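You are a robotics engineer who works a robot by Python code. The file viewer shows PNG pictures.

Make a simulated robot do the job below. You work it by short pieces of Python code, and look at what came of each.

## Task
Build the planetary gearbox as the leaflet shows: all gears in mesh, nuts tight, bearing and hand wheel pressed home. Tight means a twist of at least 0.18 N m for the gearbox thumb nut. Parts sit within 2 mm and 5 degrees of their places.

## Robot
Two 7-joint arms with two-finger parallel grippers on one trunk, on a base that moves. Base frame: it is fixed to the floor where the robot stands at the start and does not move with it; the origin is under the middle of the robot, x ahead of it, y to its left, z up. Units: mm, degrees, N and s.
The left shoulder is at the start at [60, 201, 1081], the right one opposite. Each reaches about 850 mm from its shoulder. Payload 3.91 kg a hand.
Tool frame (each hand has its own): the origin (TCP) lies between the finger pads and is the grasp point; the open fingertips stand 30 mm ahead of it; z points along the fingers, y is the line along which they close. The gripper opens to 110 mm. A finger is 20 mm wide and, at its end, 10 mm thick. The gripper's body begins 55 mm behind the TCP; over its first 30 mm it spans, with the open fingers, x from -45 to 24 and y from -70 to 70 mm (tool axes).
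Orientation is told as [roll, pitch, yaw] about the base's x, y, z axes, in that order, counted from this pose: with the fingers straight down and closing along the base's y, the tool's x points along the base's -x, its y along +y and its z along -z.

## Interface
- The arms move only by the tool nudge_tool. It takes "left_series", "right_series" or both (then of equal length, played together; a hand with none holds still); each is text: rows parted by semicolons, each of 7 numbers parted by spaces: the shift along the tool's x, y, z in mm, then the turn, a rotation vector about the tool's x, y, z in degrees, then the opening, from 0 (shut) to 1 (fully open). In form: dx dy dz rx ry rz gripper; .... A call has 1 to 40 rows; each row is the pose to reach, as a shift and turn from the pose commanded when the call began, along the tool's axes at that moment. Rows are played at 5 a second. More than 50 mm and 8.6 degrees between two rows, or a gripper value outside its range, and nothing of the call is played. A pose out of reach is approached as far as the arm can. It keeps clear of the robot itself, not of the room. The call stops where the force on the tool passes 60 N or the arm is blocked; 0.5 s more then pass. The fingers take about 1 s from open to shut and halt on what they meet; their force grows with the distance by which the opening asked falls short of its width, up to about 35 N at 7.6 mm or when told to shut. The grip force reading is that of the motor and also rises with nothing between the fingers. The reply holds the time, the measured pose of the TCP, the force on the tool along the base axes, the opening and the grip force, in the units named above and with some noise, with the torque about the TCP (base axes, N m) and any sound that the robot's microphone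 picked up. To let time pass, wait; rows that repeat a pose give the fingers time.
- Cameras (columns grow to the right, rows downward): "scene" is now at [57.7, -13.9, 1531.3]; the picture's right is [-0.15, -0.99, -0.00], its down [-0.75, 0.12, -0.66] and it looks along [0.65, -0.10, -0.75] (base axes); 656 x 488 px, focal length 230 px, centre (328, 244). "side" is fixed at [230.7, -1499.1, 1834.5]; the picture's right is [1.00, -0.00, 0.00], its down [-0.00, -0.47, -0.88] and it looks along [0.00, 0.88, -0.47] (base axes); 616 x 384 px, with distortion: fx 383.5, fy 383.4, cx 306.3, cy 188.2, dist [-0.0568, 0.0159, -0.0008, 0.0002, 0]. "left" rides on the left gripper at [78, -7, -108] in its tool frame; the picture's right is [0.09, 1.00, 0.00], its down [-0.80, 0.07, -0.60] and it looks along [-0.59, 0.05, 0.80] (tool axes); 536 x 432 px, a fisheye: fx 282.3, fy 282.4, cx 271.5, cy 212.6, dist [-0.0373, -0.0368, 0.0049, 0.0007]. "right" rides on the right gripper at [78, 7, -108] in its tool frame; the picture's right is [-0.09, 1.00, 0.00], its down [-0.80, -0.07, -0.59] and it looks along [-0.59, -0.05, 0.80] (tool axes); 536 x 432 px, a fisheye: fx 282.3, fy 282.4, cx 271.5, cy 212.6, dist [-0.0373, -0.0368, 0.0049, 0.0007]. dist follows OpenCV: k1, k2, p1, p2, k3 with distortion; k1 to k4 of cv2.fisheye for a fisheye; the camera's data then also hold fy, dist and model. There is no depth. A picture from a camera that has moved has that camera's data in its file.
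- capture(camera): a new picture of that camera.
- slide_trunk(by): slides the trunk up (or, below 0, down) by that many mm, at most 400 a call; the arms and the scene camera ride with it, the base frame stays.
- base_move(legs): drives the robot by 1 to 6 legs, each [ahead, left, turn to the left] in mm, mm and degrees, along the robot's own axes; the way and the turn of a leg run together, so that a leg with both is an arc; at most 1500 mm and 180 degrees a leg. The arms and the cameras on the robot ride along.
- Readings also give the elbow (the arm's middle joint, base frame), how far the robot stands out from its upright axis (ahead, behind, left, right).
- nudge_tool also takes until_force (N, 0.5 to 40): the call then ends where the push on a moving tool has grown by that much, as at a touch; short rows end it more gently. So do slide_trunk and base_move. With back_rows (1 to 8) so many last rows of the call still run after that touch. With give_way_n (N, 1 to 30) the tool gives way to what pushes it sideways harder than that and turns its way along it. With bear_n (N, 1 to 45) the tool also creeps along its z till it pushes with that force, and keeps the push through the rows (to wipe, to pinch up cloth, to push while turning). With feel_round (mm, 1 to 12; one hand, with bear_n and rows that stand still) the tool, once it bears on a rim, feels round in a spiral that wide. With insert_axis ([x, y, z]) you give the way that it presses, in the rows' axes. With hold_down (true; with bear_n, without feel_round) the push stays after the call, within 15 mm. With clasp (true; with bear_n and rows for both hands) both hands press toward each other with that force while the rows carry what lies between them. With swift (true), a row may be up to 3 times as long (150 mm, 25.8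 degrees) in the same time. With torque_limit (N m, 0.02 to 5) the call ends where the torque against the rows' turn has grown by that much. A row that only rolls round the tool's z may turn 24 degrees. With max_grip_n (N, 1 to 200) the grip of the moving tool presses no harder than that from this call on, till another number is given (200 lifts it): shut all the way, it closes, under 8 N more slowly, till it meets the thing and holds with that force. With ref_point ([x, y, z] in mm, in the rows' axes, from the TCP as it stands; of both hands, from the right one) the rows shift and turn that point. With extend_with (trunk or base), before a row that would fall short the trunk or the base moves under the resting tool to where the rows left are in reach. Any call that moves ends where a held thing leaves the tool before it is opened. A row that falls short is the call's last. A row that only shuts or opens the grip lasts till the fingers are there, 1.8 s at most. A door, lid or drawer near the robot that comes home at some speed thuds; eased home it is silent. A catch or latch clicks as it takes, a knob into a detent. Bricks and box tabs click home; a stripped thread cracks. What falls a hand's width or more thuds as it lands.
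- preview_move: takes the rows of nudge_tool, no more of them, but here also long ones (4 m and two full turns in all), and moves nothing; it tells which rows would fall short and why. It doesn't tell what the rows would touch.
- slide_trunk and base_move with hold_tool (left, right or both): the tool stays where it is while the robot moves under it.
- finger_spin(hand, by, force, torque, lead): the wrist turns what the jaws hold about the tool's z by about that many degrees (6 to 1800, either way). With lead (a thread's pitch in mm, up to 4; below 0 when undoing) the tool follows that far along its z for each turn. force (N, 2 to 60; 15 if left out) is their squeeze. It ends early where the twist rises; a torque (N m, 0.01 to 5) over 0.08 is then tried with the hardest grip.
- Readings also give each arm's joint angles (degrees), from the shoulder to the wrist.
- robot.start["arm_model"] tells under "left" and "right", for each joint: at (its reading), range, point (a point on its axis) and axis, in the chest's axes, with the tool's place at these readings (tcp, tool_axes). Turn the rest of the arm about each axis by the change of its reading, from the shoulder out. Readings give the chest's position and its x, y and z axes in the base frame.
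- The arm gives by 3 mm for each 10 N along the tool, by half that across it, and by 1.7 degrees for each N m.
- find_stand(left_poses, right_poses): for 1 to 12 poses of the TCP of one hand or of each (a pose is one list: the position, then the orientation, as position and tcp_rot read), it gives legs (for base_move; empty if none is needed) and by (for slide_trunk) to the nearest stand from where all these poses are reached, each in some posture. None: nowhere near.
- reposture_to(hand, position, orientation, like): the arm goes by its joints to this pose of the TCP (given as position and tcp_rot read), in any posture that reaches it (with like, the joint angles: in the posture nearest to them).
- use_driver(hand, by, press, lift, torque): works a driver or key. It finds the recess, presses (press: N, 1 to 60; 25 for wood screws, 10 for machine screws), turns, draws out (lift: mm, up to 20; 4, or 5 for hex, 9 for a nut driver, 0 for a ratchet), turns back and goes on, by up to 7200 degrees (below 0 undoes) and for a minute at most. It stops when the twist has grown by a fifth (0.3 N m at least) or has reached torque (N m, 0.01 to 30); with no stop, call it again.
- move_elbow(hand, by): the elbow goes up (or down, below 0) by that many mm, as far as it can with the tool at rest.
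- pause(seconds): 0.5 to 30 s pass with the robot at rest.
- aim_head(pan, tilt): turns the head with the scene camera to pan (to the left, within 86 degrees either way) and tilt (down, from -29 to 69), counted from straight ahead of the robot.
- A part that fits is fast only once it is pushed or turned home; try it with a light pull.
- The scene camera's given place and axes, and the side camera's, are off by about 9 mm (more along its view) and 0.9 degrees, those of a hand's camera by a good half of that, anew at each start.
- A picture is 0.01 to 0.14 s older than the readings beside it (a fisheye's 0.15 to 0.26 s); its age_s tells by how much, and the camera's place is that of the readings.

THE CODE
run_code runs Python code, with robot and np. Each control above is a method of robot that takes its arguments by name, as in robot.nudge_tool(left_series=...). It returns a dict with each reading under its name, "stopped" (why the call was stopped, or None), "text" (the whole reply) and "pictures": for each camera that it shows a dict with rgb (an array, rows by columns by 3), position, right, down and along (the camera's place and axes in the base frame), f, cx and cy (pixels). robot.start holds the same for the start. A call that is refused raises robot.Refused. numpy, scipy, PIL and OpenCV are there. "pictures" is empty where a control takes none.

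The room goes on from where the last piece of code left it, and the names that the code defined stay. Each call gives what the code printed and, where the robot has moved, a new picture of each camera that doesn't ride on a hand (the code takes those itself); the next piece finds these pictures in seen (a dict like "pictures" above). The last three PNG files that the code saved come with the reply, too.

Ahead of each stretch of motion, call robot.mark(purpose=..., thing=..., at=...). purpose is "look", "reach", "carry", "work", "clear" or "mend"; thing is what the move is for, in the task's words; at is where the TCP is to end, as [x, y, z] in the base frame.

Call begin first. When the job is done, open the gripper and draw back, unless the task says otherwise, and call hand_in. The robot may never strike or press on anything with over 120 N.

Request:
begin()

```text
The code runs in /workdir/runs/start0.
time_s: 0.0
left_position: [439.3, 69.2, 1087.1]
left_tcp_rot: [0.0, 0.1, 0.0]
left_force: [0.0, -0.1, -0.2]
left_torque: [-0.01, 0.01, 0.04]
left_opening: 110.1
left_grasp_force: 0.0
left_joint angles: [-28.7, 26.7, -1.7, 91.6, -17.9, 72.0, 34.3]
left_elbow: [191.6, 234.8, 1388.7]
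right_position: [367.4, -253.1, 1111.3]
right_tcp_rot: [0.0, 0.0, -0.1]
right_force: [0.2, -0.1, -0.9]
right_torque: [-0.01, 0.01, -0.02]
right_opening: 109.9
right_grasp_force: 0.2
right_joint angles: [6.8, 1.9, 13.3, 106.5, -21.1, 75.0, 12.7]
right_elbow: [71.1, -318.2, 1399.4]
trunk travel left (down, up): [-525.0, 65.0]
robot x, y, heading: [1.7, -2.6, 0.2]
stands out: [492.0, 287.0, 304.0, 386.0]
chest position: [2.4, -1.0, 1080.7]
chest axes: [[1.0, 0.0, -0.0015], [0.0, 1.0, 0.0005], [0.0015, -0.0005, 1.0]]
head pan, tilt: [-8.8, 48.9]
at 0 s; pictures: scene, side
```

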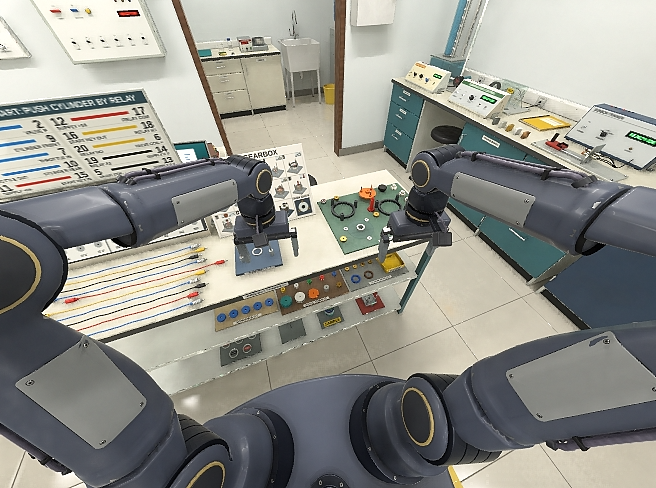

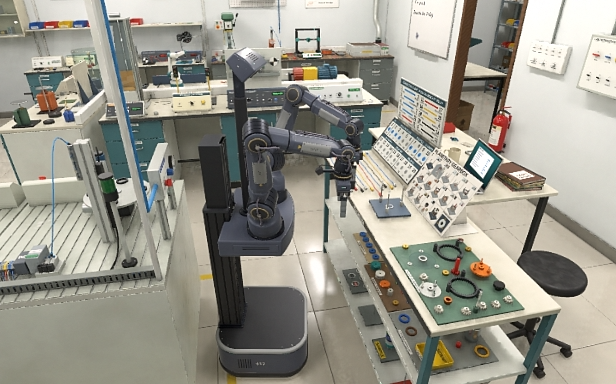

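```python
from PIL import Image
import cv2, json
print(robot.start.keys())
print(robot.start["arm_model"])
def save(p,name,scale=1,crop=None):
    im=Image.fromarray(p['rgb'])
    if crop: im=im.crop(crop)
    if scale!=1: im=im.resize((int(im.width*scale),int(im.height*scale)),Image.LANCZOS)
    im.save(name)
P={}
for c in ['scene','side','left','right']:
    r=robot.capture(camera=c); P[c]=r['pictures'][c]
    print(c,{k:v for k,v in P[c].items() if k!='rgb'})
save(P['left'],'l.png',2); save(P['right'],'r.png',2); save(P['scene'],'s.png',4,(190,120,450,300))
```

```text
dict_keys(['stopped', 'text', 'time_s', 'left_position', 'left_tcp_rot', 'left_force', 'left_torque', 'left_opening', 'left_grasp_force', 'left_joint angles', 'left_elbow', 'right_position', 'right_tcp_rot', 'right_force', 'right_torque', 'right_opening', 'right_grasp_force', 'right_joint angles', 'right_elbow', 'trunk travel left (down, up)', 'robot x, y, heading', 'stands out', 'chest position', 'chest axes', 'head pan, tilt', 'pictures', 'arm_model'])
{'left': {'at': [-28.68, 26.72, -1.67, 91.6, -17.94, 71.96, 34.26], 'range': [[-129.0, 129.0], [-84.0, 118.0], [-147.0, 147.0], [2.0, 152.0], [-164.0, 164.0], [-115.0, 115.0], [-172.0, 172.0]], 'point': [[58.6, 146.6, -150.9], [58.4, 201.9, 0.2], [98.3, 212.4, 92.9], [191.3, 237.1, 309.0], [269.8, 183.6, 278.3], [436.7, 70.0, 213.0], [436.8, 70.0, 143.0]], 'axis': [[-0.0014, 0.3433, 0.9392], [0.4804, 0.824, -0.3005], [-0.3931, -0.104, -0.9136], [0.4573, 0.8399, -0.2924], [-0.7865, 0.5354, 0.3079], [0.5629, 0.8265, 0.0007], [-0.002, 0.0005, 1.0]], 'slides': [False, False, False, False, False, False, False], 'tcp': [437.1, 69.9, 8.0], 'tool_axes': [[-1.0, 0.0, -0.002], [0.0, 1.0, -0.0005], [0.002, -0.0005, -1.0]]}, 'right': {'at': [6.78, 1.85, 13.32, 106.51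, -21.14, 74.97, 12.75], 'range': [[-129.0, 129.0], [-84.0, 118.0], [-147.0, 147.0], [2.0, 152.0], [-164.0, 164.0], [-115.0, 115.0], [-172.0, 172.0]], 'point': [[58.6, -145.8, -150.8], [58.4, -200.9, 0.4], [61.5, -236.0, 95.5], [68.8, -317.8, 317.4], [163.0, -296.7, 291.8], [363.1, -251.9, 237.5], [363.4, -252.0, 167.5]], 'axis': [[0.0014, 0.3425, -0.9395], [0.1176, 0.9329, 0.3403], [0.0307, -0.3459, 0.9378], [-0.1141, 0.9309, 0.3471], [0.9433, 0.2112, -0.2562], [-0.2189, 0.9758, -0.0016], [0.0035, -0.0009, -1.0]], 'slides': [False, False, False, False, False, False, False], 'tcp': [363.8, -252.1, 32.5], 'tool_axes': [[-1.0, 0.0018, -0.0035], [0.0018, 1.0, -0.0009], [0.0035, -0.0009, -1.0]]}}
scene {'position': array([  57.7,  -13.9, 1531.3]), 'right': array([-1.529e-01, -9.882e-01, -2.000e-04]), 'down': array([-0.7454,  0.1155, -0.6566]), 'along': array([ 0.6489, -0.1002, -0.7542]), 'f': 230.5, 'cx': 328.0, 'cy': 244.0, 'age_s': 0.039}
side {'position': array([  230.7, -1499.1,  1834.5]), 'right': array([ 1.    , -0.0046,  0.    ]), 'down': array([-0.0022, -0.4743, -0.8804]), 'along': array([ 0.0041,  0.8803, -0.4743]), 'f': 383.5, 'cx': 306.3, 'cy': 188.2, 'fy': 383.4, 'dist': array([-0.0568,  0.0159, -0.0008,  0.0002,  0.    ]), 'model': 'radial', 'age_s': 0.042}
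left {'position': array([ 363.4,   63. , 1196.4]), 'right': array([-8.86e-02,  9.96e-01,  1.00e-04]), 'down': array([0.8011, 0.0712, 0.5942]), 'along': array([ 0.5918,  0.0527, -0.8043]), 'f': 282.3, 'cx': 271.5, 'cy': 212.6, 'fy': 282.4, 'dist': array([-0.0373, -0.0368,  0.0049,  0.0007]), 'model': 'fisheye', 'age_s': 0.226}
right {'position': array([ 289.6, -247.6, 1220.3]), 'right': array([9.160e-02, 9.958e-01, 2.000e-04]), 'down': array([ 0.8005, -0.0737,  0.5948]), 'along': array([ 0.5924, -0.0543, -0.8039]), 'f': 282.3, 'cx': 271.5, 'cy': 212.6, 'fy': 282.4, 'dist': array([-0.0373, -0.0368,  0.0049,  0.0007]), 'model': 'fisheye', 'age_s': 0.251}
at 0 s; pictures: l.png, r.png, s.png
```

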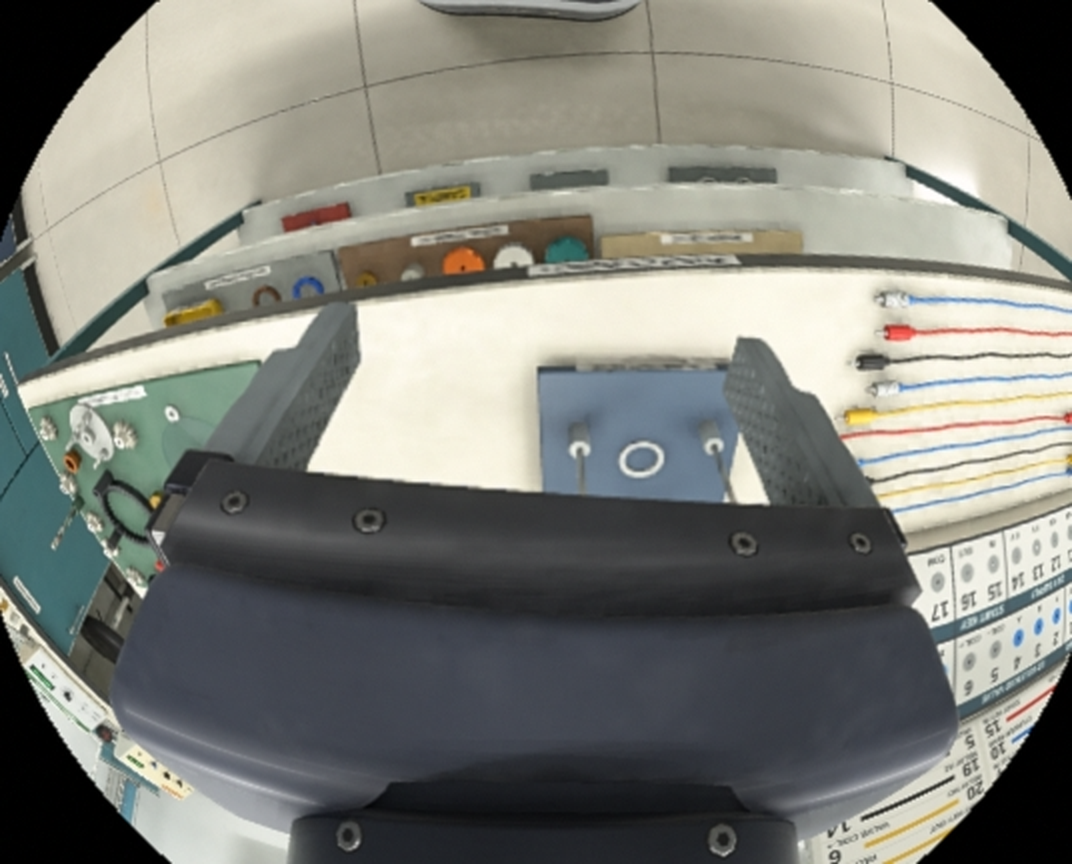

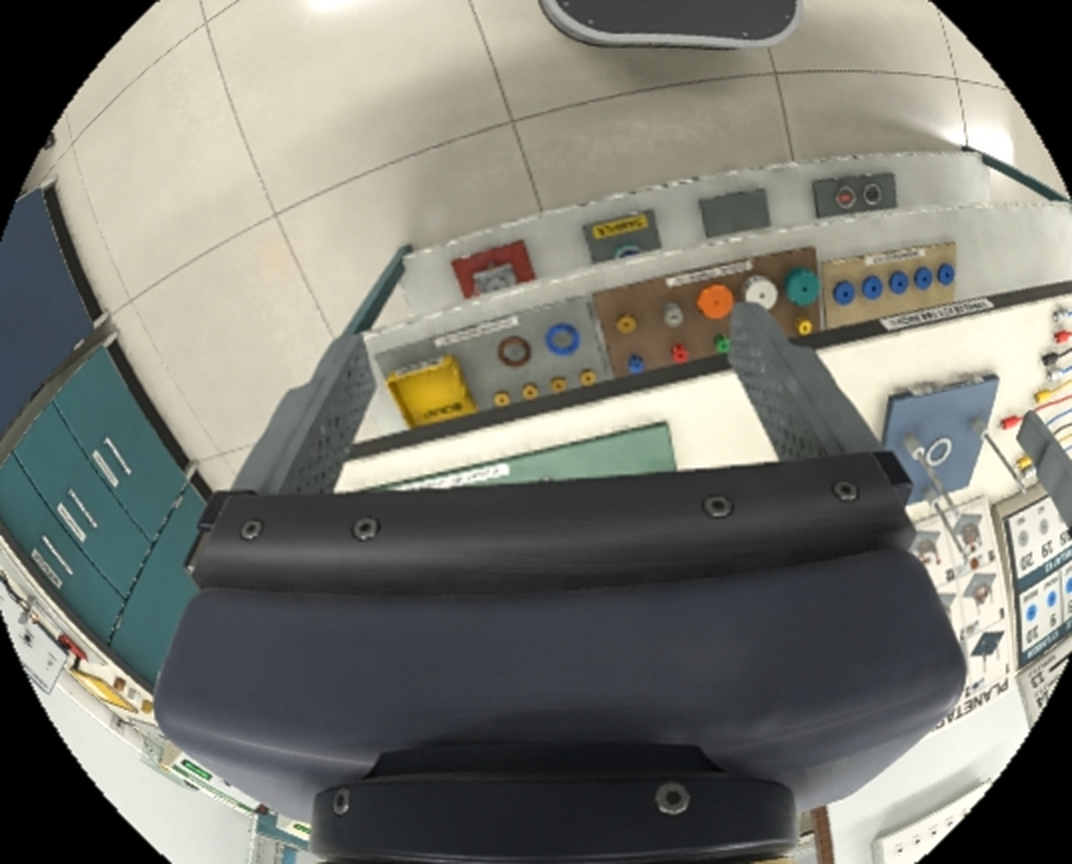

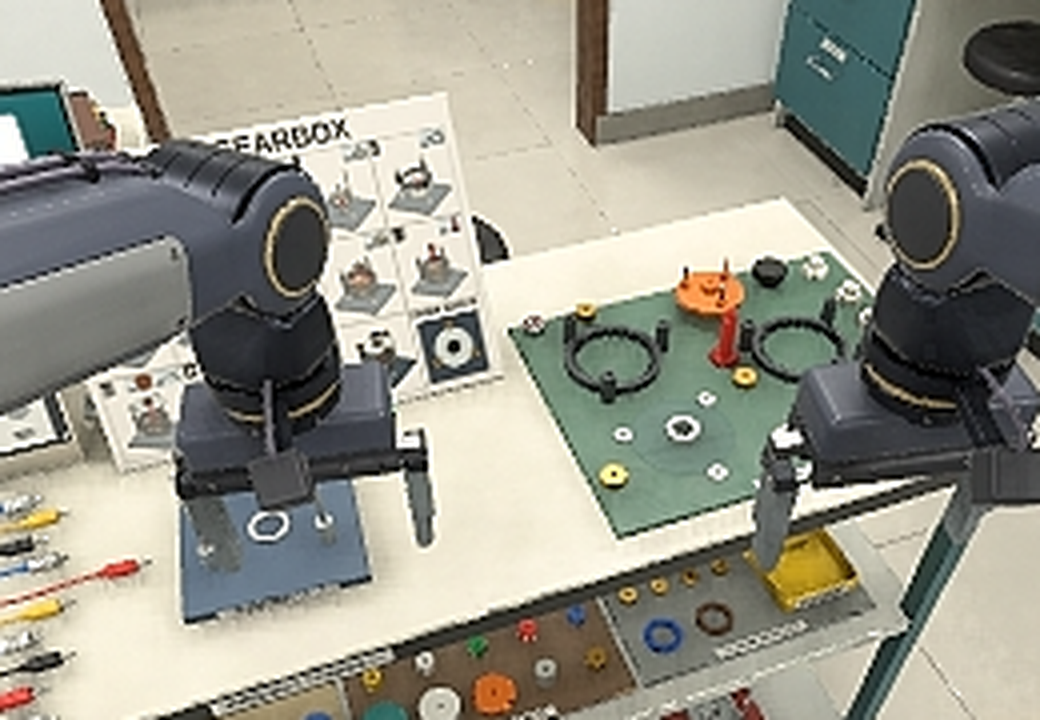

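```python
save(P['side'],'s2.png',5,(340,130,560,350))
save(P['scene'],'s.png',7,(300,160,450,280))
save(P['left'],'l.png',5,(0,150,140,320))
```

```text
at 0 s; pictures: s2.png, s.png, l.png
```

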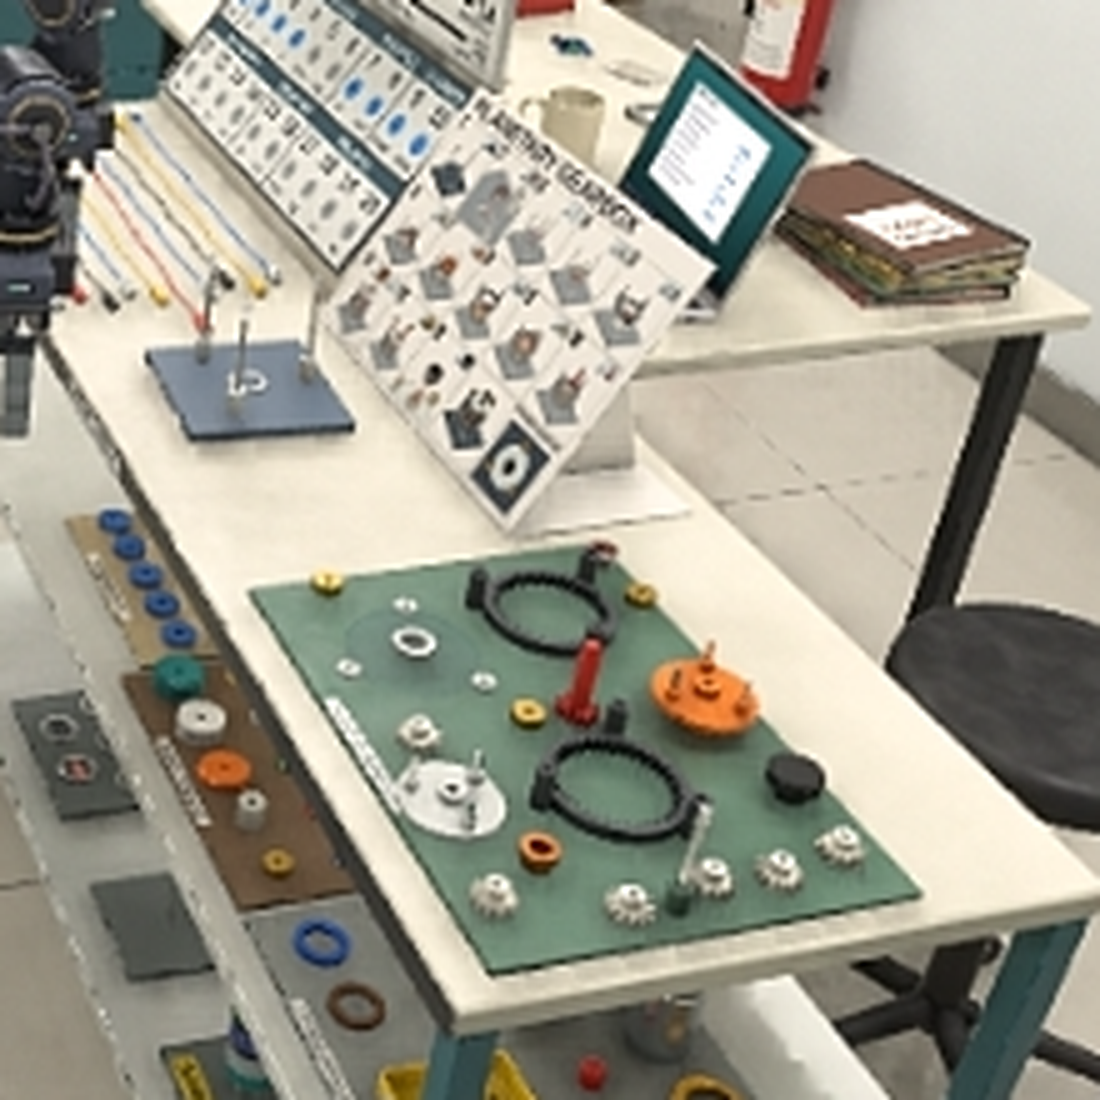

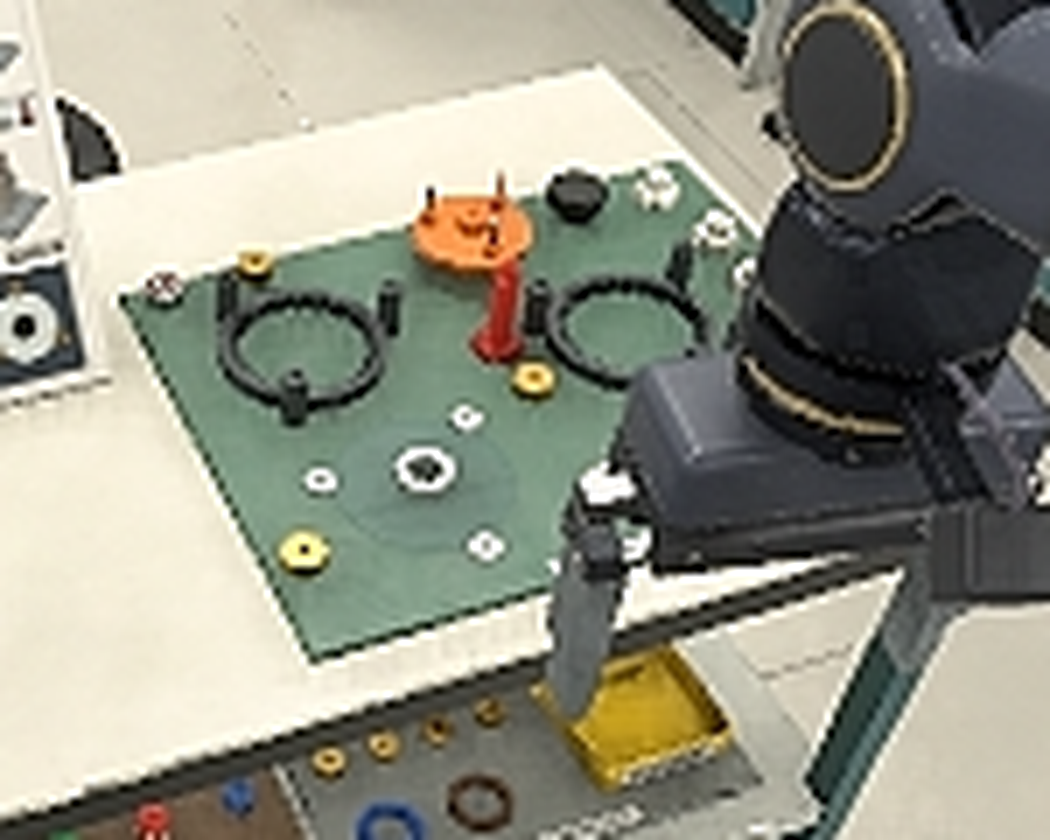

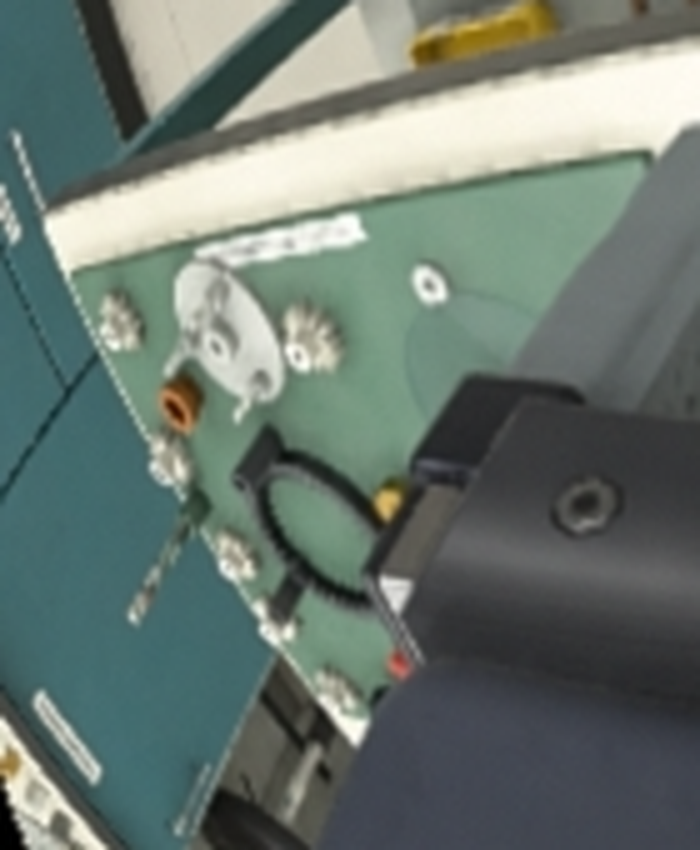

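```python
lib = r'''
import numpy as np, cv2, pickle
from PIL import Image, ImageDraw
from scipy.spatial.transform import Rotation as Rot
from scipy.optimize import least_squares
R0=np.diag([-1.,1,-1])
def rpy2R(r): return Rot.from_euler('xyz',r,degrees=True).as_matrix()@R0
def R2rpy(R): return Rot.from_matrix(R@R0.T).as_euler('xyz',degrees=True)
def camR(p):
    M=np.stack([p['right'],p['down'],p['along']],1).astype(float)
    u,s,vt=np.linalg.svd(M); return u@vt
def unproj(p,uv):
    uv=np.atleast_2d(np.array(uv,float))
    fx=p['f']; fy=p.get('fy',fx)
    x=(uv[:,0]-p['cx'])/fx; y=(uv[:,1]-p['cy'])/fy
    m=p.get('model')
    if m=='fisheye':
        k=p['dist']; rd=np.hypot(x,y)+1e-12; th=rd.copy()
        for _ in range(30):
            t2=th*th
            f=th*(1+k[0]*t2+k[1]*t2**2+k[2]*t2**3+k[3]*t2**4)-rd
            df=1+3*k[0]*t2+5*k[1]*t2**2+7*k[2]*t2**3+9*k[3]*t2**4
            th=th-f/df
        d=np.stack([np.sin(th)*x/rd,np.sin(th)*y/rd,np.cos(th)],1)
    elif m=='radial':
        K=np.array([[fx,0,p['cx']],[0,fy,p['cy']],[0,0,1]])
        q=cv2.undistortPoints(uv.reshape(-1,1,2),K,np.array(p['dist'])).reshape(-1,2)
        d=np.c_[q,np.ones(len(q))]
    else: d=np.stack([x,y,np.ones_like(x)],1)
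    d=d/np.linalg.norm(d,axis=1,keepdims=True)
    return d@camR(p).T
def proj(p,X):
    X=np.atleast_2d(np.array(X,float)); c=(X-p['position'])@camR(p)
    fx=p['f']; fy=p.get('fy',fx); m=p.get('model')
    if m=='fisheye':
        k=p['dist']; r=np.hypot(c[:,0],c[:,1])+1e-12; th=np.arctan2(r,c[:,2]); t2=th*th
        rd=th*(1+k[0]*t2+k[1]*t2**2+k[2]*t2**3+k[3]*t2**4)
        x=rd*c[:,0]/r; y=rd*c[:,1]/r
    else:
        x=c[:,0]/c[:,2]; y=c[:,1]/c[:,2]
        if m=='radial':
            k1,k2,p1,p2,k3=p['dist']; r2=x*x+y*y; g=1+k1*r2+k2*r2**2+k3*r2**3
            x,y=x*g+2*p1*x*y+p2*(r2+2*x*x), y*g+p1*(r2+2*y*y)+2*p2*x*y
    return np.stack([fx*x+p['cx'],fy*y+p['cy']],1)
def onz(p,uv,z):
    d=unproj(p,uv); t=(z-p['position'][2])/d[:,2]; X=p['position']+d*t[:,None]
    return X[0] if np.ndim(uv)==1 else X
def tri(obs):
    A=np.zeros((3,3)); b=np.zeros(3); L=[]
    for p,uv in obs:
        d=unproj(p,uv)[0]; M=np.eye(3)-np.outer(d,d); A+=M; b+=M@p['position']; L.append((M,p['position']))
    X=np.linalg.solve(A,b)
    return X,[round(float(np.linalg.norm(M@(X-o))),2) for M,o in L]
def save(p,name,scale=1,crop=None,rot=False):
    im=Image.fromarray(p['rgb'] if isinstance(p,dict) else p)
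    if crop: im=im.crop(crop)
    if scale!=1: im=im.resize((int(im.width*scale),int(im.height*scale)),Image.BICUBIC)
    if rot: im=im.rotate(180)
    im.save(name)
def plane_view(p,O,ex,ey,w,h,ppm):
    us,vs=np.meshgrid((np.arange(int(w*ppm))+.5)/ppm,(np.arange(int(h*ppm))+.5)/ppm)
    X=np.array(O,float)+us.reshape(-1,1)*np.array(ex,float)+vs.reshape(-1,1)*np.array(ey,float)
    uv=proj(p,X).astype(np.float32)
    return cv2.remap(p['rgb'],uv[:,0].reshape(us.shape),uv[:,1].reshape(us.shape),cv2.INTER_CUBIC)
def top_view(p,c,z,half,ppm,grid=None):
    """picture: up=+x, left=+y"""
    hx,hy=(half,half) if np.isscalar(half) else half
    im=plane_view(p,[c[0]+hx,c[1]+hy,z],[0,-1,0],[-1,0,0],2*hy,2*hx,ppm)
    if grid:
        im=im.copy()
        for x in np.arange(np.ceil((c[0]-hx)/grid)*grid,c[0]+hx,grid):
            v=int(round((c[0]+hx-x)*ppm-.5)); cv2.putText(im,str(int(x)),(2,v-2),0,.4,(255,0,255),1)
            for y in np.arange(np.ceil((c[1]-hy)/grid)*grid,c[1]+hy,grid):
                u=int(round((c[1]+hy-y)*ppm-.5)); cv2.drawMarker(im,(u,v),(255,0,255),cv2.MARKER_CROSS,5,1)
        for y in np.arange(np.ceil((c[1]-hy)/grid)*grid,c[1]+hy,grid):
            u=int(round((c[1]+hy-y)*ppm-.5)); cv2.putText(im,str(int(y)),(u-12,12),0,.4,(255,0,255),1)
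    return im
'''
open('lib.py','w').write(lib); exec(lib)
np.set_printoptions(precision=2,suppress=True,linewidth=160)
S=P['scene']; D=P['side']
def sc(u,v): return (300+u/7-.5,160+v/7-.5)
def sd(u,v): return (340+u/5-.5,130+v/5-.5)
for n,a,b in [('mat near left',sc(312,662),sd(248,592)),('mat far left',sc(118,298),sd(590,545)),('mat far right',sc(680,160),sd(922,895)),('table far right',sc(600,65),sd(1105,915)),('nut',sc(303,550),sd(327,580)),('lid',sc(426,467),sd(408,641)),('knob',sc(577,190),sd(795,772)),('leaf BR',sc(108,380),sd(510,530)),('leaf TR',(190+447/4,120+92/4),sd(715,265)),('leaf BL',(190+120/4,120+472/4),sd(312,318)),('base ring',(190+268/4,120+525/4),sd(247,380))]:
    print(n,*tri([(S,a),(D,b)]))
print(tri([(P['left'],(641/2,459/2)),(P['right'],(938/2,451/2)),(S,(190+268/4,120+525/4))]))
```

```text
mat near left [ 600.18 -162.93  822.38] [4.8, 4.8]
mat far left [926.86 -94.59 824.41] [8.38, 8.38]
mat far right [1016.68 -527.41  829.03] [9.12, 9.12]
table far right [1168.58 -521.6   808.36] [18.05, 18.05]
nut [ 665.91 -170.26  841.36] [5.91, 5.91]
lid [ 714.84 -255.79  844.7 ] [8.29, 8.29]
knob [ 961.83 -425.81  852.78] [7.9, 7.9]
leaf BR [854.81 -77.08 823.42] [2.08, 2.08]
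leaf TR [ 998.68  -51.26 1084.51] [4.35, 4.35]
leaf BL [765.72 330.7  820.34] [4.17, 4.17]
base ring [660.4  172.32 834.21] [1.84, 1.84]
(array([665.82, 175.37, 824.13]), [0.27, 4.59, 4.32])
at 0 s; pictures: none, as the robot has not moved
```

```python
im=top_view(S,(800,-100),820,(400,600),0.9,grid=100); Image.fromarray(im).save('t1.png')
im=top_view(D,(800,-100),820,(400,600),0.9,grid=100); Image.fromarray(im).save('t2.png')
save(D,'s2.png',4,(190,150,480,384))
L=P['left'];Rr=P['right']
for z in (150,200,250,300):
    print(z,onz(L,(530/2,16/2),z),onz(Rr,(680/2,46/2),z),onz(Rr,(800/2,10/2),z),onz(Rr,(542/2,5/2),z))
print('edge',onz(L,[(400/2,292/2),(700/2,268/2),(1000/2,280/2)],820),onz(Rr,[(400/2,448/2),(700/2,378/2),(1000/2,310/2)],820))
```

```text
150 [248.25  30.   150.  ] [239.38   9.77 150.  ] [122.96 270.5  150.  ] [ 146.76 -236.05  150.  ]
200 [253.75  31.57 200.  ] [241.72  -2.26 200.  ] [130.74 246.29 200.  ] [ 153.43 -236.59  200.  ]
250 [259.26  33.15 250.  ] [244.07 -14.28 250.  ] [138.53 222.09 250.  ] [ 160.1  -237.13  250.  ]
300 [264.76  34.73 300.  ] [246.42 -26.3  300.  ] [146.31 197.89 300.  ] [ 166.78 -237.67  300.  ]
edge [[528.58 -27.69 820.  ]
 [489.61 188.23 820.  ]
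 [430.9  505.47 820.  ]] [[ 598.67 -409.9   820.  ]
 [ 546.84 -136.17  820.  ]
 [ 479.45  213.85  820.  ]]
at 0 s; pictures: t1.png, t2.png, s2.png
```

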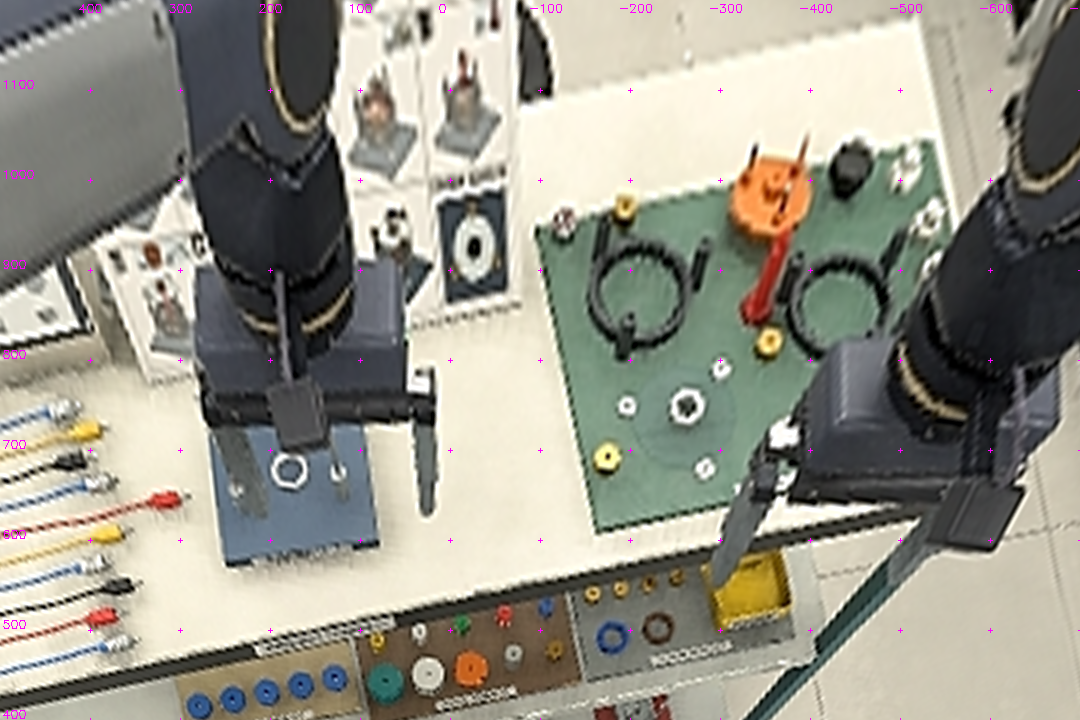

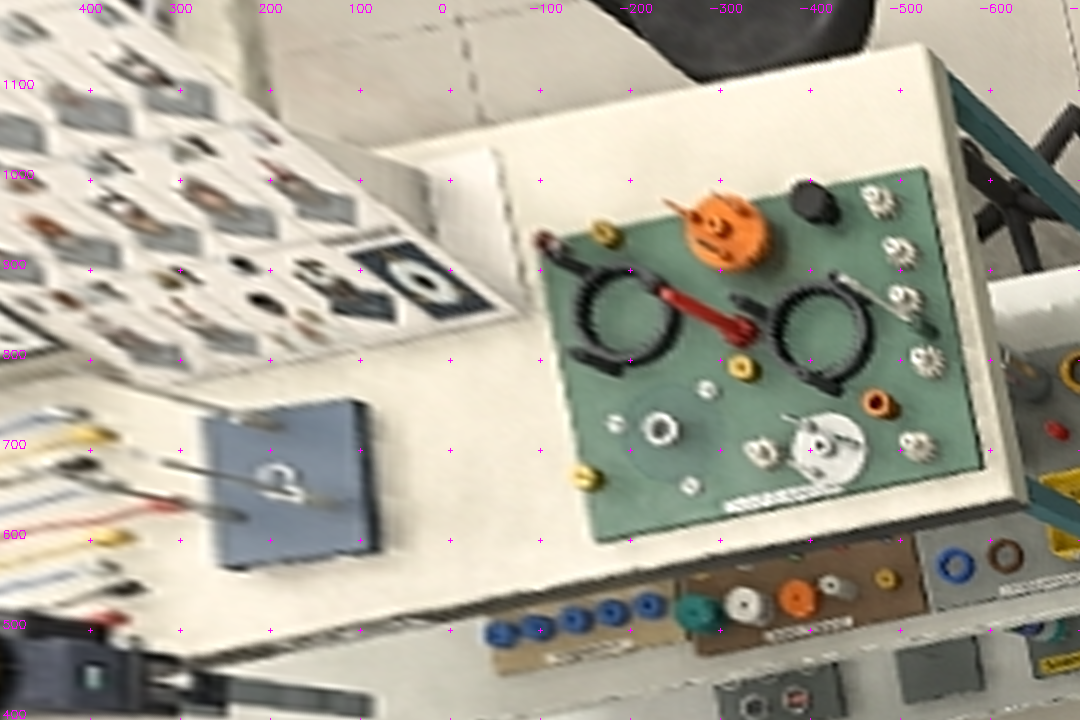

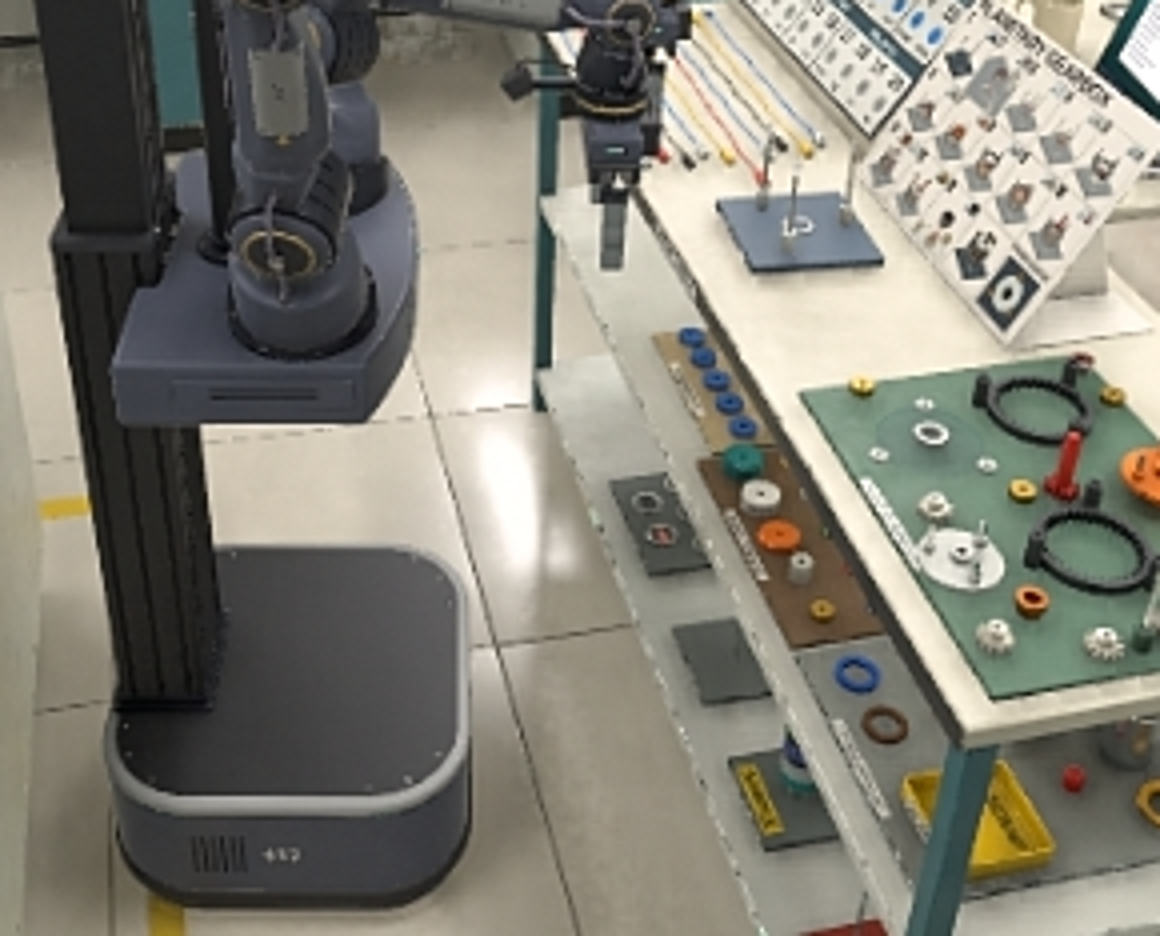

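```python
lib2 = r'''
AM=robot.start['arm_model']
def fk(hand,q,chest=None):
    m=AM[hand]; R=np.eye(3); t=np.zeros(3); pts=[]
    for i in range(7):
        a=np.array(m['axis'][i]); a=a/np.linalg.norm(a); p=np.array(m['point'][i])
        pts.append(R@p+t)
        Ri=Rot.from_rotvec(a*np.radians(q[i]-m['at'][i])).as_matrix()
        t=R@(p-Ri@p)+t; R=R@Ri
    X=R@np.array(m['tcp'])+t; Rt=R@np.array(m['tool_axes']).T
    if chest is not None:
        cp,cR=chest; X=cR@X+cp; Rt=cR@Rt; pts=[cR@p+cp for p in pts]
    return X,Rt,np.array(pts)
def ik(hand,X,R,q0,chest):
    rg=np.array(AM[hand]['range']); q0=np.array(q0,float)
    def f(q):
        x,r,_=fk(hand,q,chest)
        return np.r_[x-X,5*np.degrees(Rot.from_matrix(r@R.T).as_rotvec()),0.01*(q-q0)]
    s=least_squares(f,np.clip(q0,rg[:,0]+1,rg[:,1]-1),bounds=(rg[:,0],rg[:,1]))
    return s.x,np.linalg.norm(s.fun[:6])
def Rz(a): return Rot.from_euler('z',a,degrees=True).as_matrix()
'''
open('lib2.py','w').write(lib2); exec(lib2)
ch=(np.array([269,-163,1081.]),Rz(10.5))
for n,X,yaw in [('plate',(665,175,850),45),('plate hi',(665,175,1040),45),('plate y0',(665,175,850),10),('plate y90',(665,175,850),100),('planet',(975,-475,850),0),('knob',(975,-410,850),0),('bearing',(930,-115,850),10),('near',(700,-520,850),0)]:
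    q,e=ik('right',np.array(X),rpy2R([0,0,yaw]),AM['right']['at'],ch); print(n,q,round(e,1))
rs=[robot.capture(camera='scene') for _ in range(6)]
print(rs[0]['text'])
for r in rs: print({k:r[k] for k in r if k in('time_s','left_position','left_tcp_rot','robot x, y, heading','chest position')}, r['pictures']['scene']['position'])
```

```text
plate [-42.71  87.78  12.41  42.38 -28.68  67.86  25.49] 0.0
plate hi [-47.7   76.26  14.11  30.43 -25.48  90.85  22.07] 0.0
plate y0 [-44.33  87.48   7.9   42.4  -23.62  67.07  58.76] 0.0
plate y90 [-40.5   88.4   18.71  42.38 -35.66  69.19 -27.24] 0.0
planet [ 23.4   69.82   6.68  31.8  -26.16  72.61  -4.33] 0.0
knob [ 17.89  69.04   6.06  37.55 -26.63  69.89   3.03] 0.0
bearing [ -8.4   78.28   6.45  38.21 -27.87  69.75  21.67] 0.0
near [ 36.74  30.67   0.02 108.93 -31.27  32.06  -0.7 ] 0.0
taken
{} [  57.7  -13.9 1531.3]
{} [  57.7  -13.9 1531.3]
{} [  57.7  -13.9 1531.3]
{} [  57.7  -13.9 1531.3]
{} [  57.7  -13.9 1531.3]
{} [  57.7  -13.9 1531.3]
at 0 s; pictures: none, as the robot has not moved
```

```python
lib3 = r'''
ST={}
LOG=[]
def upd(r,quiet=False,hands=('left','right')):
    for k in r:
        if k not in('pictures',): ST[k]=r[k]
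    if not quiet:
        print('t',r.get('time_s'),'stopped:',r.get('stopped'))
        for h in hands:
            if h+'_position' in r: print(' ',h,r[h+'_position'],r[h+'_tcp_rot'],'F',r[h+'_force'],'T',r[h+'_torque'],'open',r[h+'_opening'],'gf',r[h+'_grasp_force'],'q',r[h+'_joint angles'])
        known=('time_s','left_','right_','trunk travel','robot x','stands out','chest ','head pan')
        for l in r['text'].split('\n'):
            if not l.startswith(known): print('  |',l)
    return r
def pose(h): return np.array(ST[h+'_position'],float), rpy2R(ST[h+'_tcp_rot'])
def chest(): return np.array(ST['chest position'],float), np.array(ST['chest axes'],float).T
GR={'left':1.0,'right':1.0}
def asR(o):
    if o is None: return None
    if np.isscalar(o): return rpy2R([0,0,o])
    o=np.array(o,float)
    return o if o.shape==(3,3) else rpy2R(o)
def plan(h,wps,v=36,w=7.0,blend=30,ease=True,start=None,g0=None):
    """wps: (pos, orientation or None, opening mm or None). gives list of (pos,R,grip)"""
    p0,r0=start if start is not None else pose(h)
    K=[(p0,r0,GR[h] if g0 is None else g0)]
    for wp in wps:
        p,o,g=(list(wp)+[None,None])[:3]
        K.append((K[-1][0] if p is None else np.array(p,float), K[-1][1] if o is None else asR(o), K[-1][2] if g is None else g/110.))
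    cost=[max(np.linalg.norm(b[0]-a[0])/v, np.degrees(Rot.from_matrix(a[1].T@b[1]).magnitude())/w,1e-3) for a,b in zip(K,K[1:])]
    cs=np.r_[0,np.cumsum(cost)]
    def at(s):
        i=min(max(np.searchsorted(cs,s,side='right')-1,0),len(cost)-1); f=(s-cs[i])/cost[i]; a,b=K[i],K[i+1]
        return a[0]+f*(b[0]-a[0]), a[1]@Rot.from_rotvec(f*Rot.from_matrix(a[1].T@b[1]).as_rotvec()).as_matrix(), a[2]+f*(b[2]-a[2])
    def atb(s):
        p,r,g=at(s)
        for i in range(1,len(K)-1):
            d=min(blend/v,cost[i-1]/2,cost[i]/2)
            if abs(s-cs[i])<d:
                f=(s-cs[i]+d)/(2*d); a=at(cs[i]-d)[0]; b=at(cs[i]+d)[0]
                p=(1-f)**2*a+2*f*(1-f)*K[i][0]+f*f*b
        return p,r,g
    T=cs[-1]
    if ease:
        n=int(np.ceil(T+1.2)); wts=np.ones(n)
        if n>=2: wts[-1]=.35
        if n>=3: wts[0]=.6
        if n>=4: wts[-2]=.85
    else:
        n=max(1,int(np.ceil(T-1e-6))); wts=np.ones(n)
    ss=np.cumsum(wts)/wts.sum()*T
    return [atb(min(s,T)) for s in ss]
def rows(h,pl,start=None):
    p0,r0=start if start is not None else pose(h)
    out=[]
    for p,r,g in pl:
        d=r0.T@(p-p0); rv=np.degrees(Rot.from_matrix(r0.T@r).as_rotvec())
        out.append(' '.join('%.2f'%x for x in np.r_[d,rv])+' %.4f'%min(max(g,0),1))
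    return ';'.join(out)
def play(pls,quiet=False,**kw):
    n=max(len(p) for p in pls.values()); a={}
    for h,pl in pls.items():
        pl=pl+[pl[-1]]*(n-len(pl)); a[h+'_series']=rows(h,pl)
    r=robot.nudge_tool(**a,**kw)
    for h,pl in pls.items(): GR[h]=pl[-1][2]
    return upd(r,quiet,tuple(pls))
def go(h,wps,v=36,w=7.0,blend=30,ease=True,quiet=False,**kw):
    return play({h:plan(h,wps,v,w,blend,ease)},quiet,**kw)
def pv(h,wps,**kw):
    r=robot.preview_move(**{h+'_series':rows(h,plan(h,wps,**kw))}); print(r['text'])
def cap(c,n=3):
    ps=[robot.capture(camera=c)['pictures'][c] for _ in range(n)]
    p=dict(ps[-1]); p['rgb']=np.clip(np.mean([q['rgb'].astype(float) for q in ps],0)+.5,0,255).astype(np.uint8)
    if c in('left','right'): p['tcp']=pose(c)
    p['name']=c; p['t']=ST.get('time_s')
    return p
def mark(purpose,thing,at): robot.mark(purpose=purpose,thing=thing,at=[float(x) for x in at])
'''
open('lib3.py','w').write(lib3); exec(lib3)
upd(robot.start,True)
mark('reach','the bench with the gearbox parts and leaflet',[690,-15,1087])
r=upd(robot.base_move(legs=[[253,-187,10.5]]))
print(r['text'])
```

```text
t 2.4 stopped: None
  left [684.6, -18.6, 1085.5] [0.2, 0.1, 10.6] F [0.4, -0.6, 0.2] T [0.0, 0.06, 0.0] open 110.1 gf 0.0 q [-28.7, 26.8, -1.7, 91.5, -17.9, 72.1, 34.2]
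  right [671.1, -348.4, 1110.9] [-0.1, 0.1, 10.5] F [0.8, 0.2, 0.0] T [0.0, -0.03, -0.03] open 109.9 gf 0.0 q [6.8, 1.9, 13.3, 106.4, -21.1, 75.1, 12.7]
time_s: 2.4
left_position: [684.6, -18.6, 1085.5]
left_tcp_rot: [0.2, 0.1, 10.6]
left_force: [0.4, -0.6, 0.2]
left_torque: [0.0, 0.06, 0.0]
left_opening: 110.1
left_grasp_force: 0.0
left_joint angles: [-28.7, 26.8, -1.7, 91.5, -17.9, 72.1, 34.2]
left_elbow: [410.4, 100.7, 1388.4]
right_position: [671.1, -348.4, 1110.9]
right_tcp_rot: [-0.1, 0.1, 10.5]
right_force: [0.8, 0.2, 0.0]
right_torque: [0.0, -0.03, -0.03]
right_opening: 109.9
right_grasp_force: 0.0
right_joint angles: [6.8, 1.9, 13.3, 106.4, -21.1, 75.1, 12.7]
right_elbow: [391.2, -466.2, 1398.0]
trunk travel left (down, up): [-525.0, 65.0]
robot x, y, heading: [265.5, -166.4, 10.2]
stands out: [493.0, 287.0, 304.0, 386.0]
chest position: [264.7, -165.9, 1080.8]
chest axes: [[0.9833, 0.1818, -0.0018], [-0.1818, 0.9833, 0.0006], [0.0019, -0.0003, 1.0]]
head pan, tilt: [-8.8, 48.9]
at 2 s; pictures: scene, side
```

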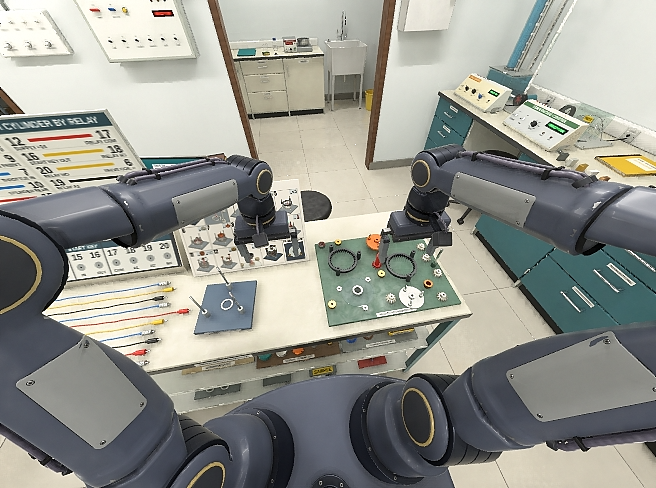

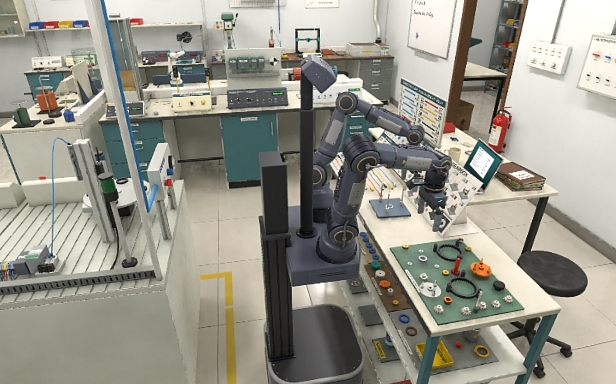

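```python
A={c:cap(c,4) for c in ['scene','side','left','right']}
save(A['left'],'l.png',2,rot=True); save(A['right'],'r.png',2,rot=True); save(A['scene'],'s.png',4,(170,170,480,350))
```

```text
at 2 s; pictures: l.png, r.png, s.png
```

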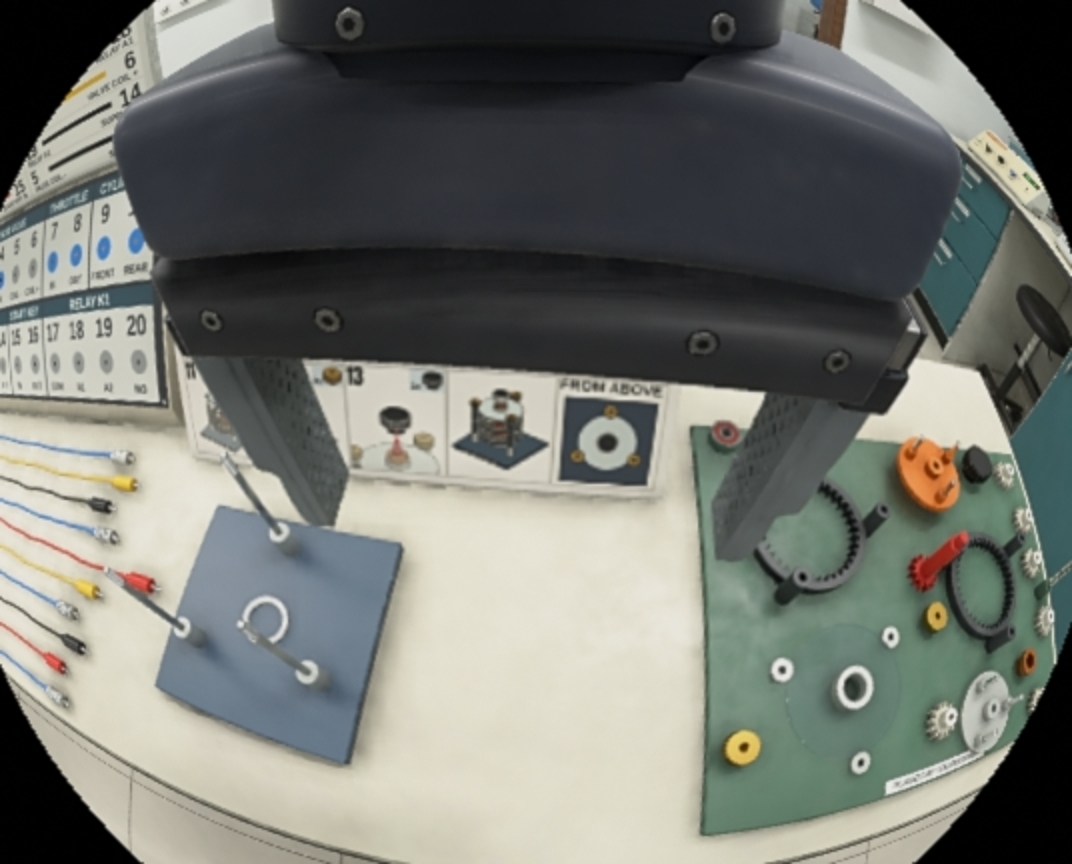

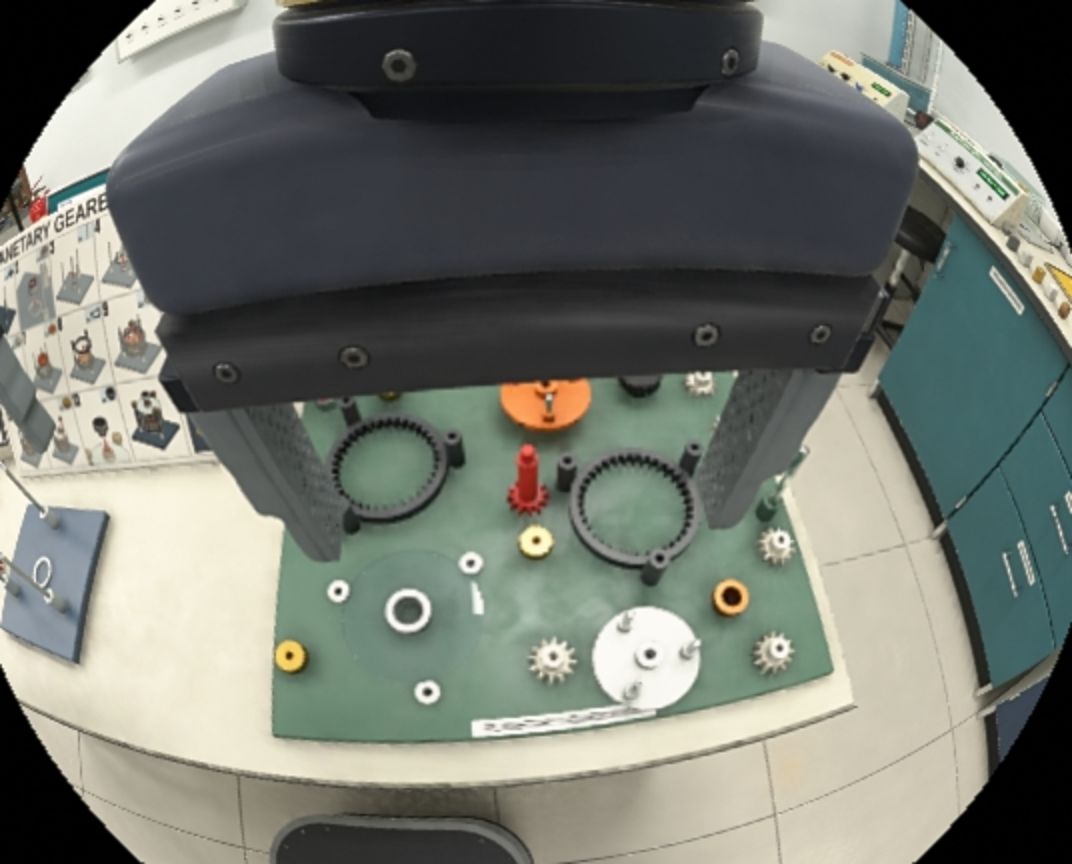

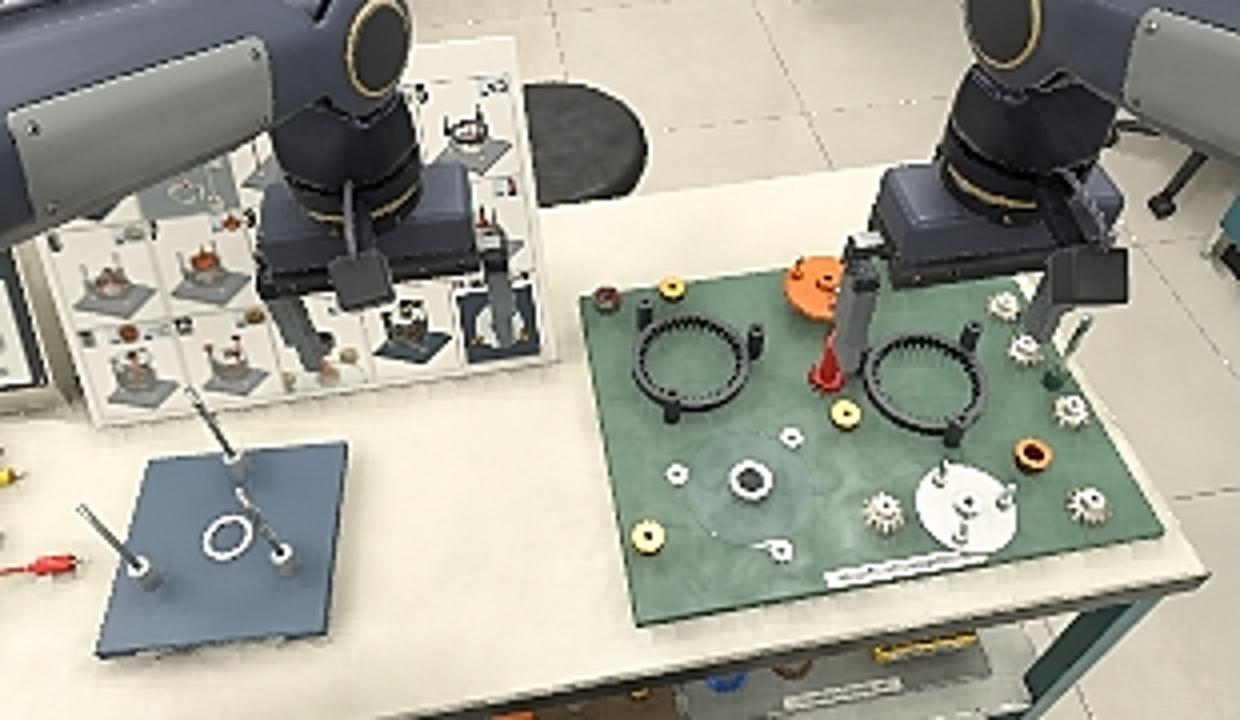

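```python
def rl(u,v): return (536-u/2-.5,432-v/2-.5)   # from 2x rotated hand picture
def sc(u,v): return (170+u/4-.5,170+v/4-.5)
S2=A['scene'];L2=A['left'];R2=A['right']
print('BR',*tri([(L2,rl(662,496)),(S2,sc(556,360)),(D,sd(510,530))]))
print('BL',*tri([(L2,rl(196,460)),(S2,sc(99,425)),(D,sd(312,318))]))
print('TR',*tri([(S,(190+447/4,120+92/4)),(S2,sc(515,37)),(D,sd(715,265))]))
print('mat NL',*tri([(L2,rl(702,834)),(R2,rl(273,735)),(S2,sc(637,622))]))
print('plate NR',*tri([(L2,rl(349,762)),(R2,rl(76,660)),(S2,sc(327,632))]))
print('post tops',*tri([(L2,rl(226,456)),(S2,sc(190,390))]),*tri([(L2,rl(106,570)),(S2,sc(82,508))]),*tri([(L2,rl(242,624)),(S2,sc(242,492))]))
CAM={}
for h,p in (('left',L2),('right',R2)):
    X,R=pose(h); CAM[h]=(R.T@(p['position']-X),R.T@camR(p)); print(h,CAM[h])
def campose(h,T,dvec,dist,pix=(271.5,125),roll=0):
    c,Rc=CAM[h]; p=dict(L2); p.update(right=[1,0,0],down=[0,1,0],along=[0,0,1]); d=unproj(p,pix)[0]
    dvec=np.array(dvec,float); dvec/=np.linalg.norm(dvec)
    rt=np.cross([0,0,1],dvec); rt/=np.linalg.norm(rt)   # picture's right = to the left (upside down)
    rt=Rot.from_rotvec(dvec*np.radians(roll)).apply(rt)
    a=np.array([1.,0,0]); a=a-d*(a@d); a/=np.linalg.norm(a)
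    Rw=np.stack([rt,np.cross(dvec,rt),dvec],1)@np.stack([a,np.cross(d,a),d],1).T
    Rt=Rw@Rc.T
    return np.array(T)-dvec*dist-Rt@c,Rt
```

```text
BR [851.81 -79.63 823.77] [4.37, 4.02, 0.68]
BL [768.1  329.63 819.67] [2.11, 4.79, 5.56]
TR [ 999.54  -49.99 1084.83] [3.59, 2.2, 5.29]
mat NL [ 599.26 -162.28  819.07] [4.12, 4.06, 5.85]
plate NR [587.66  77.98 818.84] [1.97, 2.96, 2.79]
post tops [726.52 185.91 945.03] [1.34, 1.34] [622.44 224.11 951.7 ] [0.55, 0.55] [635.97 114.33 954.07] [0.61, 0.61]
left (array([  77.73,   -5.15, -109.88]), array([[ 0.09, -0.8 , -0.59],
       [ 1.  ,  0.07,  0.05],
       [ 0.  , -0.59,  0.8 ]]))
right (array([  78.37,    6.57, -108.88]), array([[-0.09, -0.8 , -0.59],
       [ 1.  , -0.07, -0.05],
       [-0.  , -0.59,  0.8 ]]))
at 2 s; pictures: none, as the robot has not moved
```

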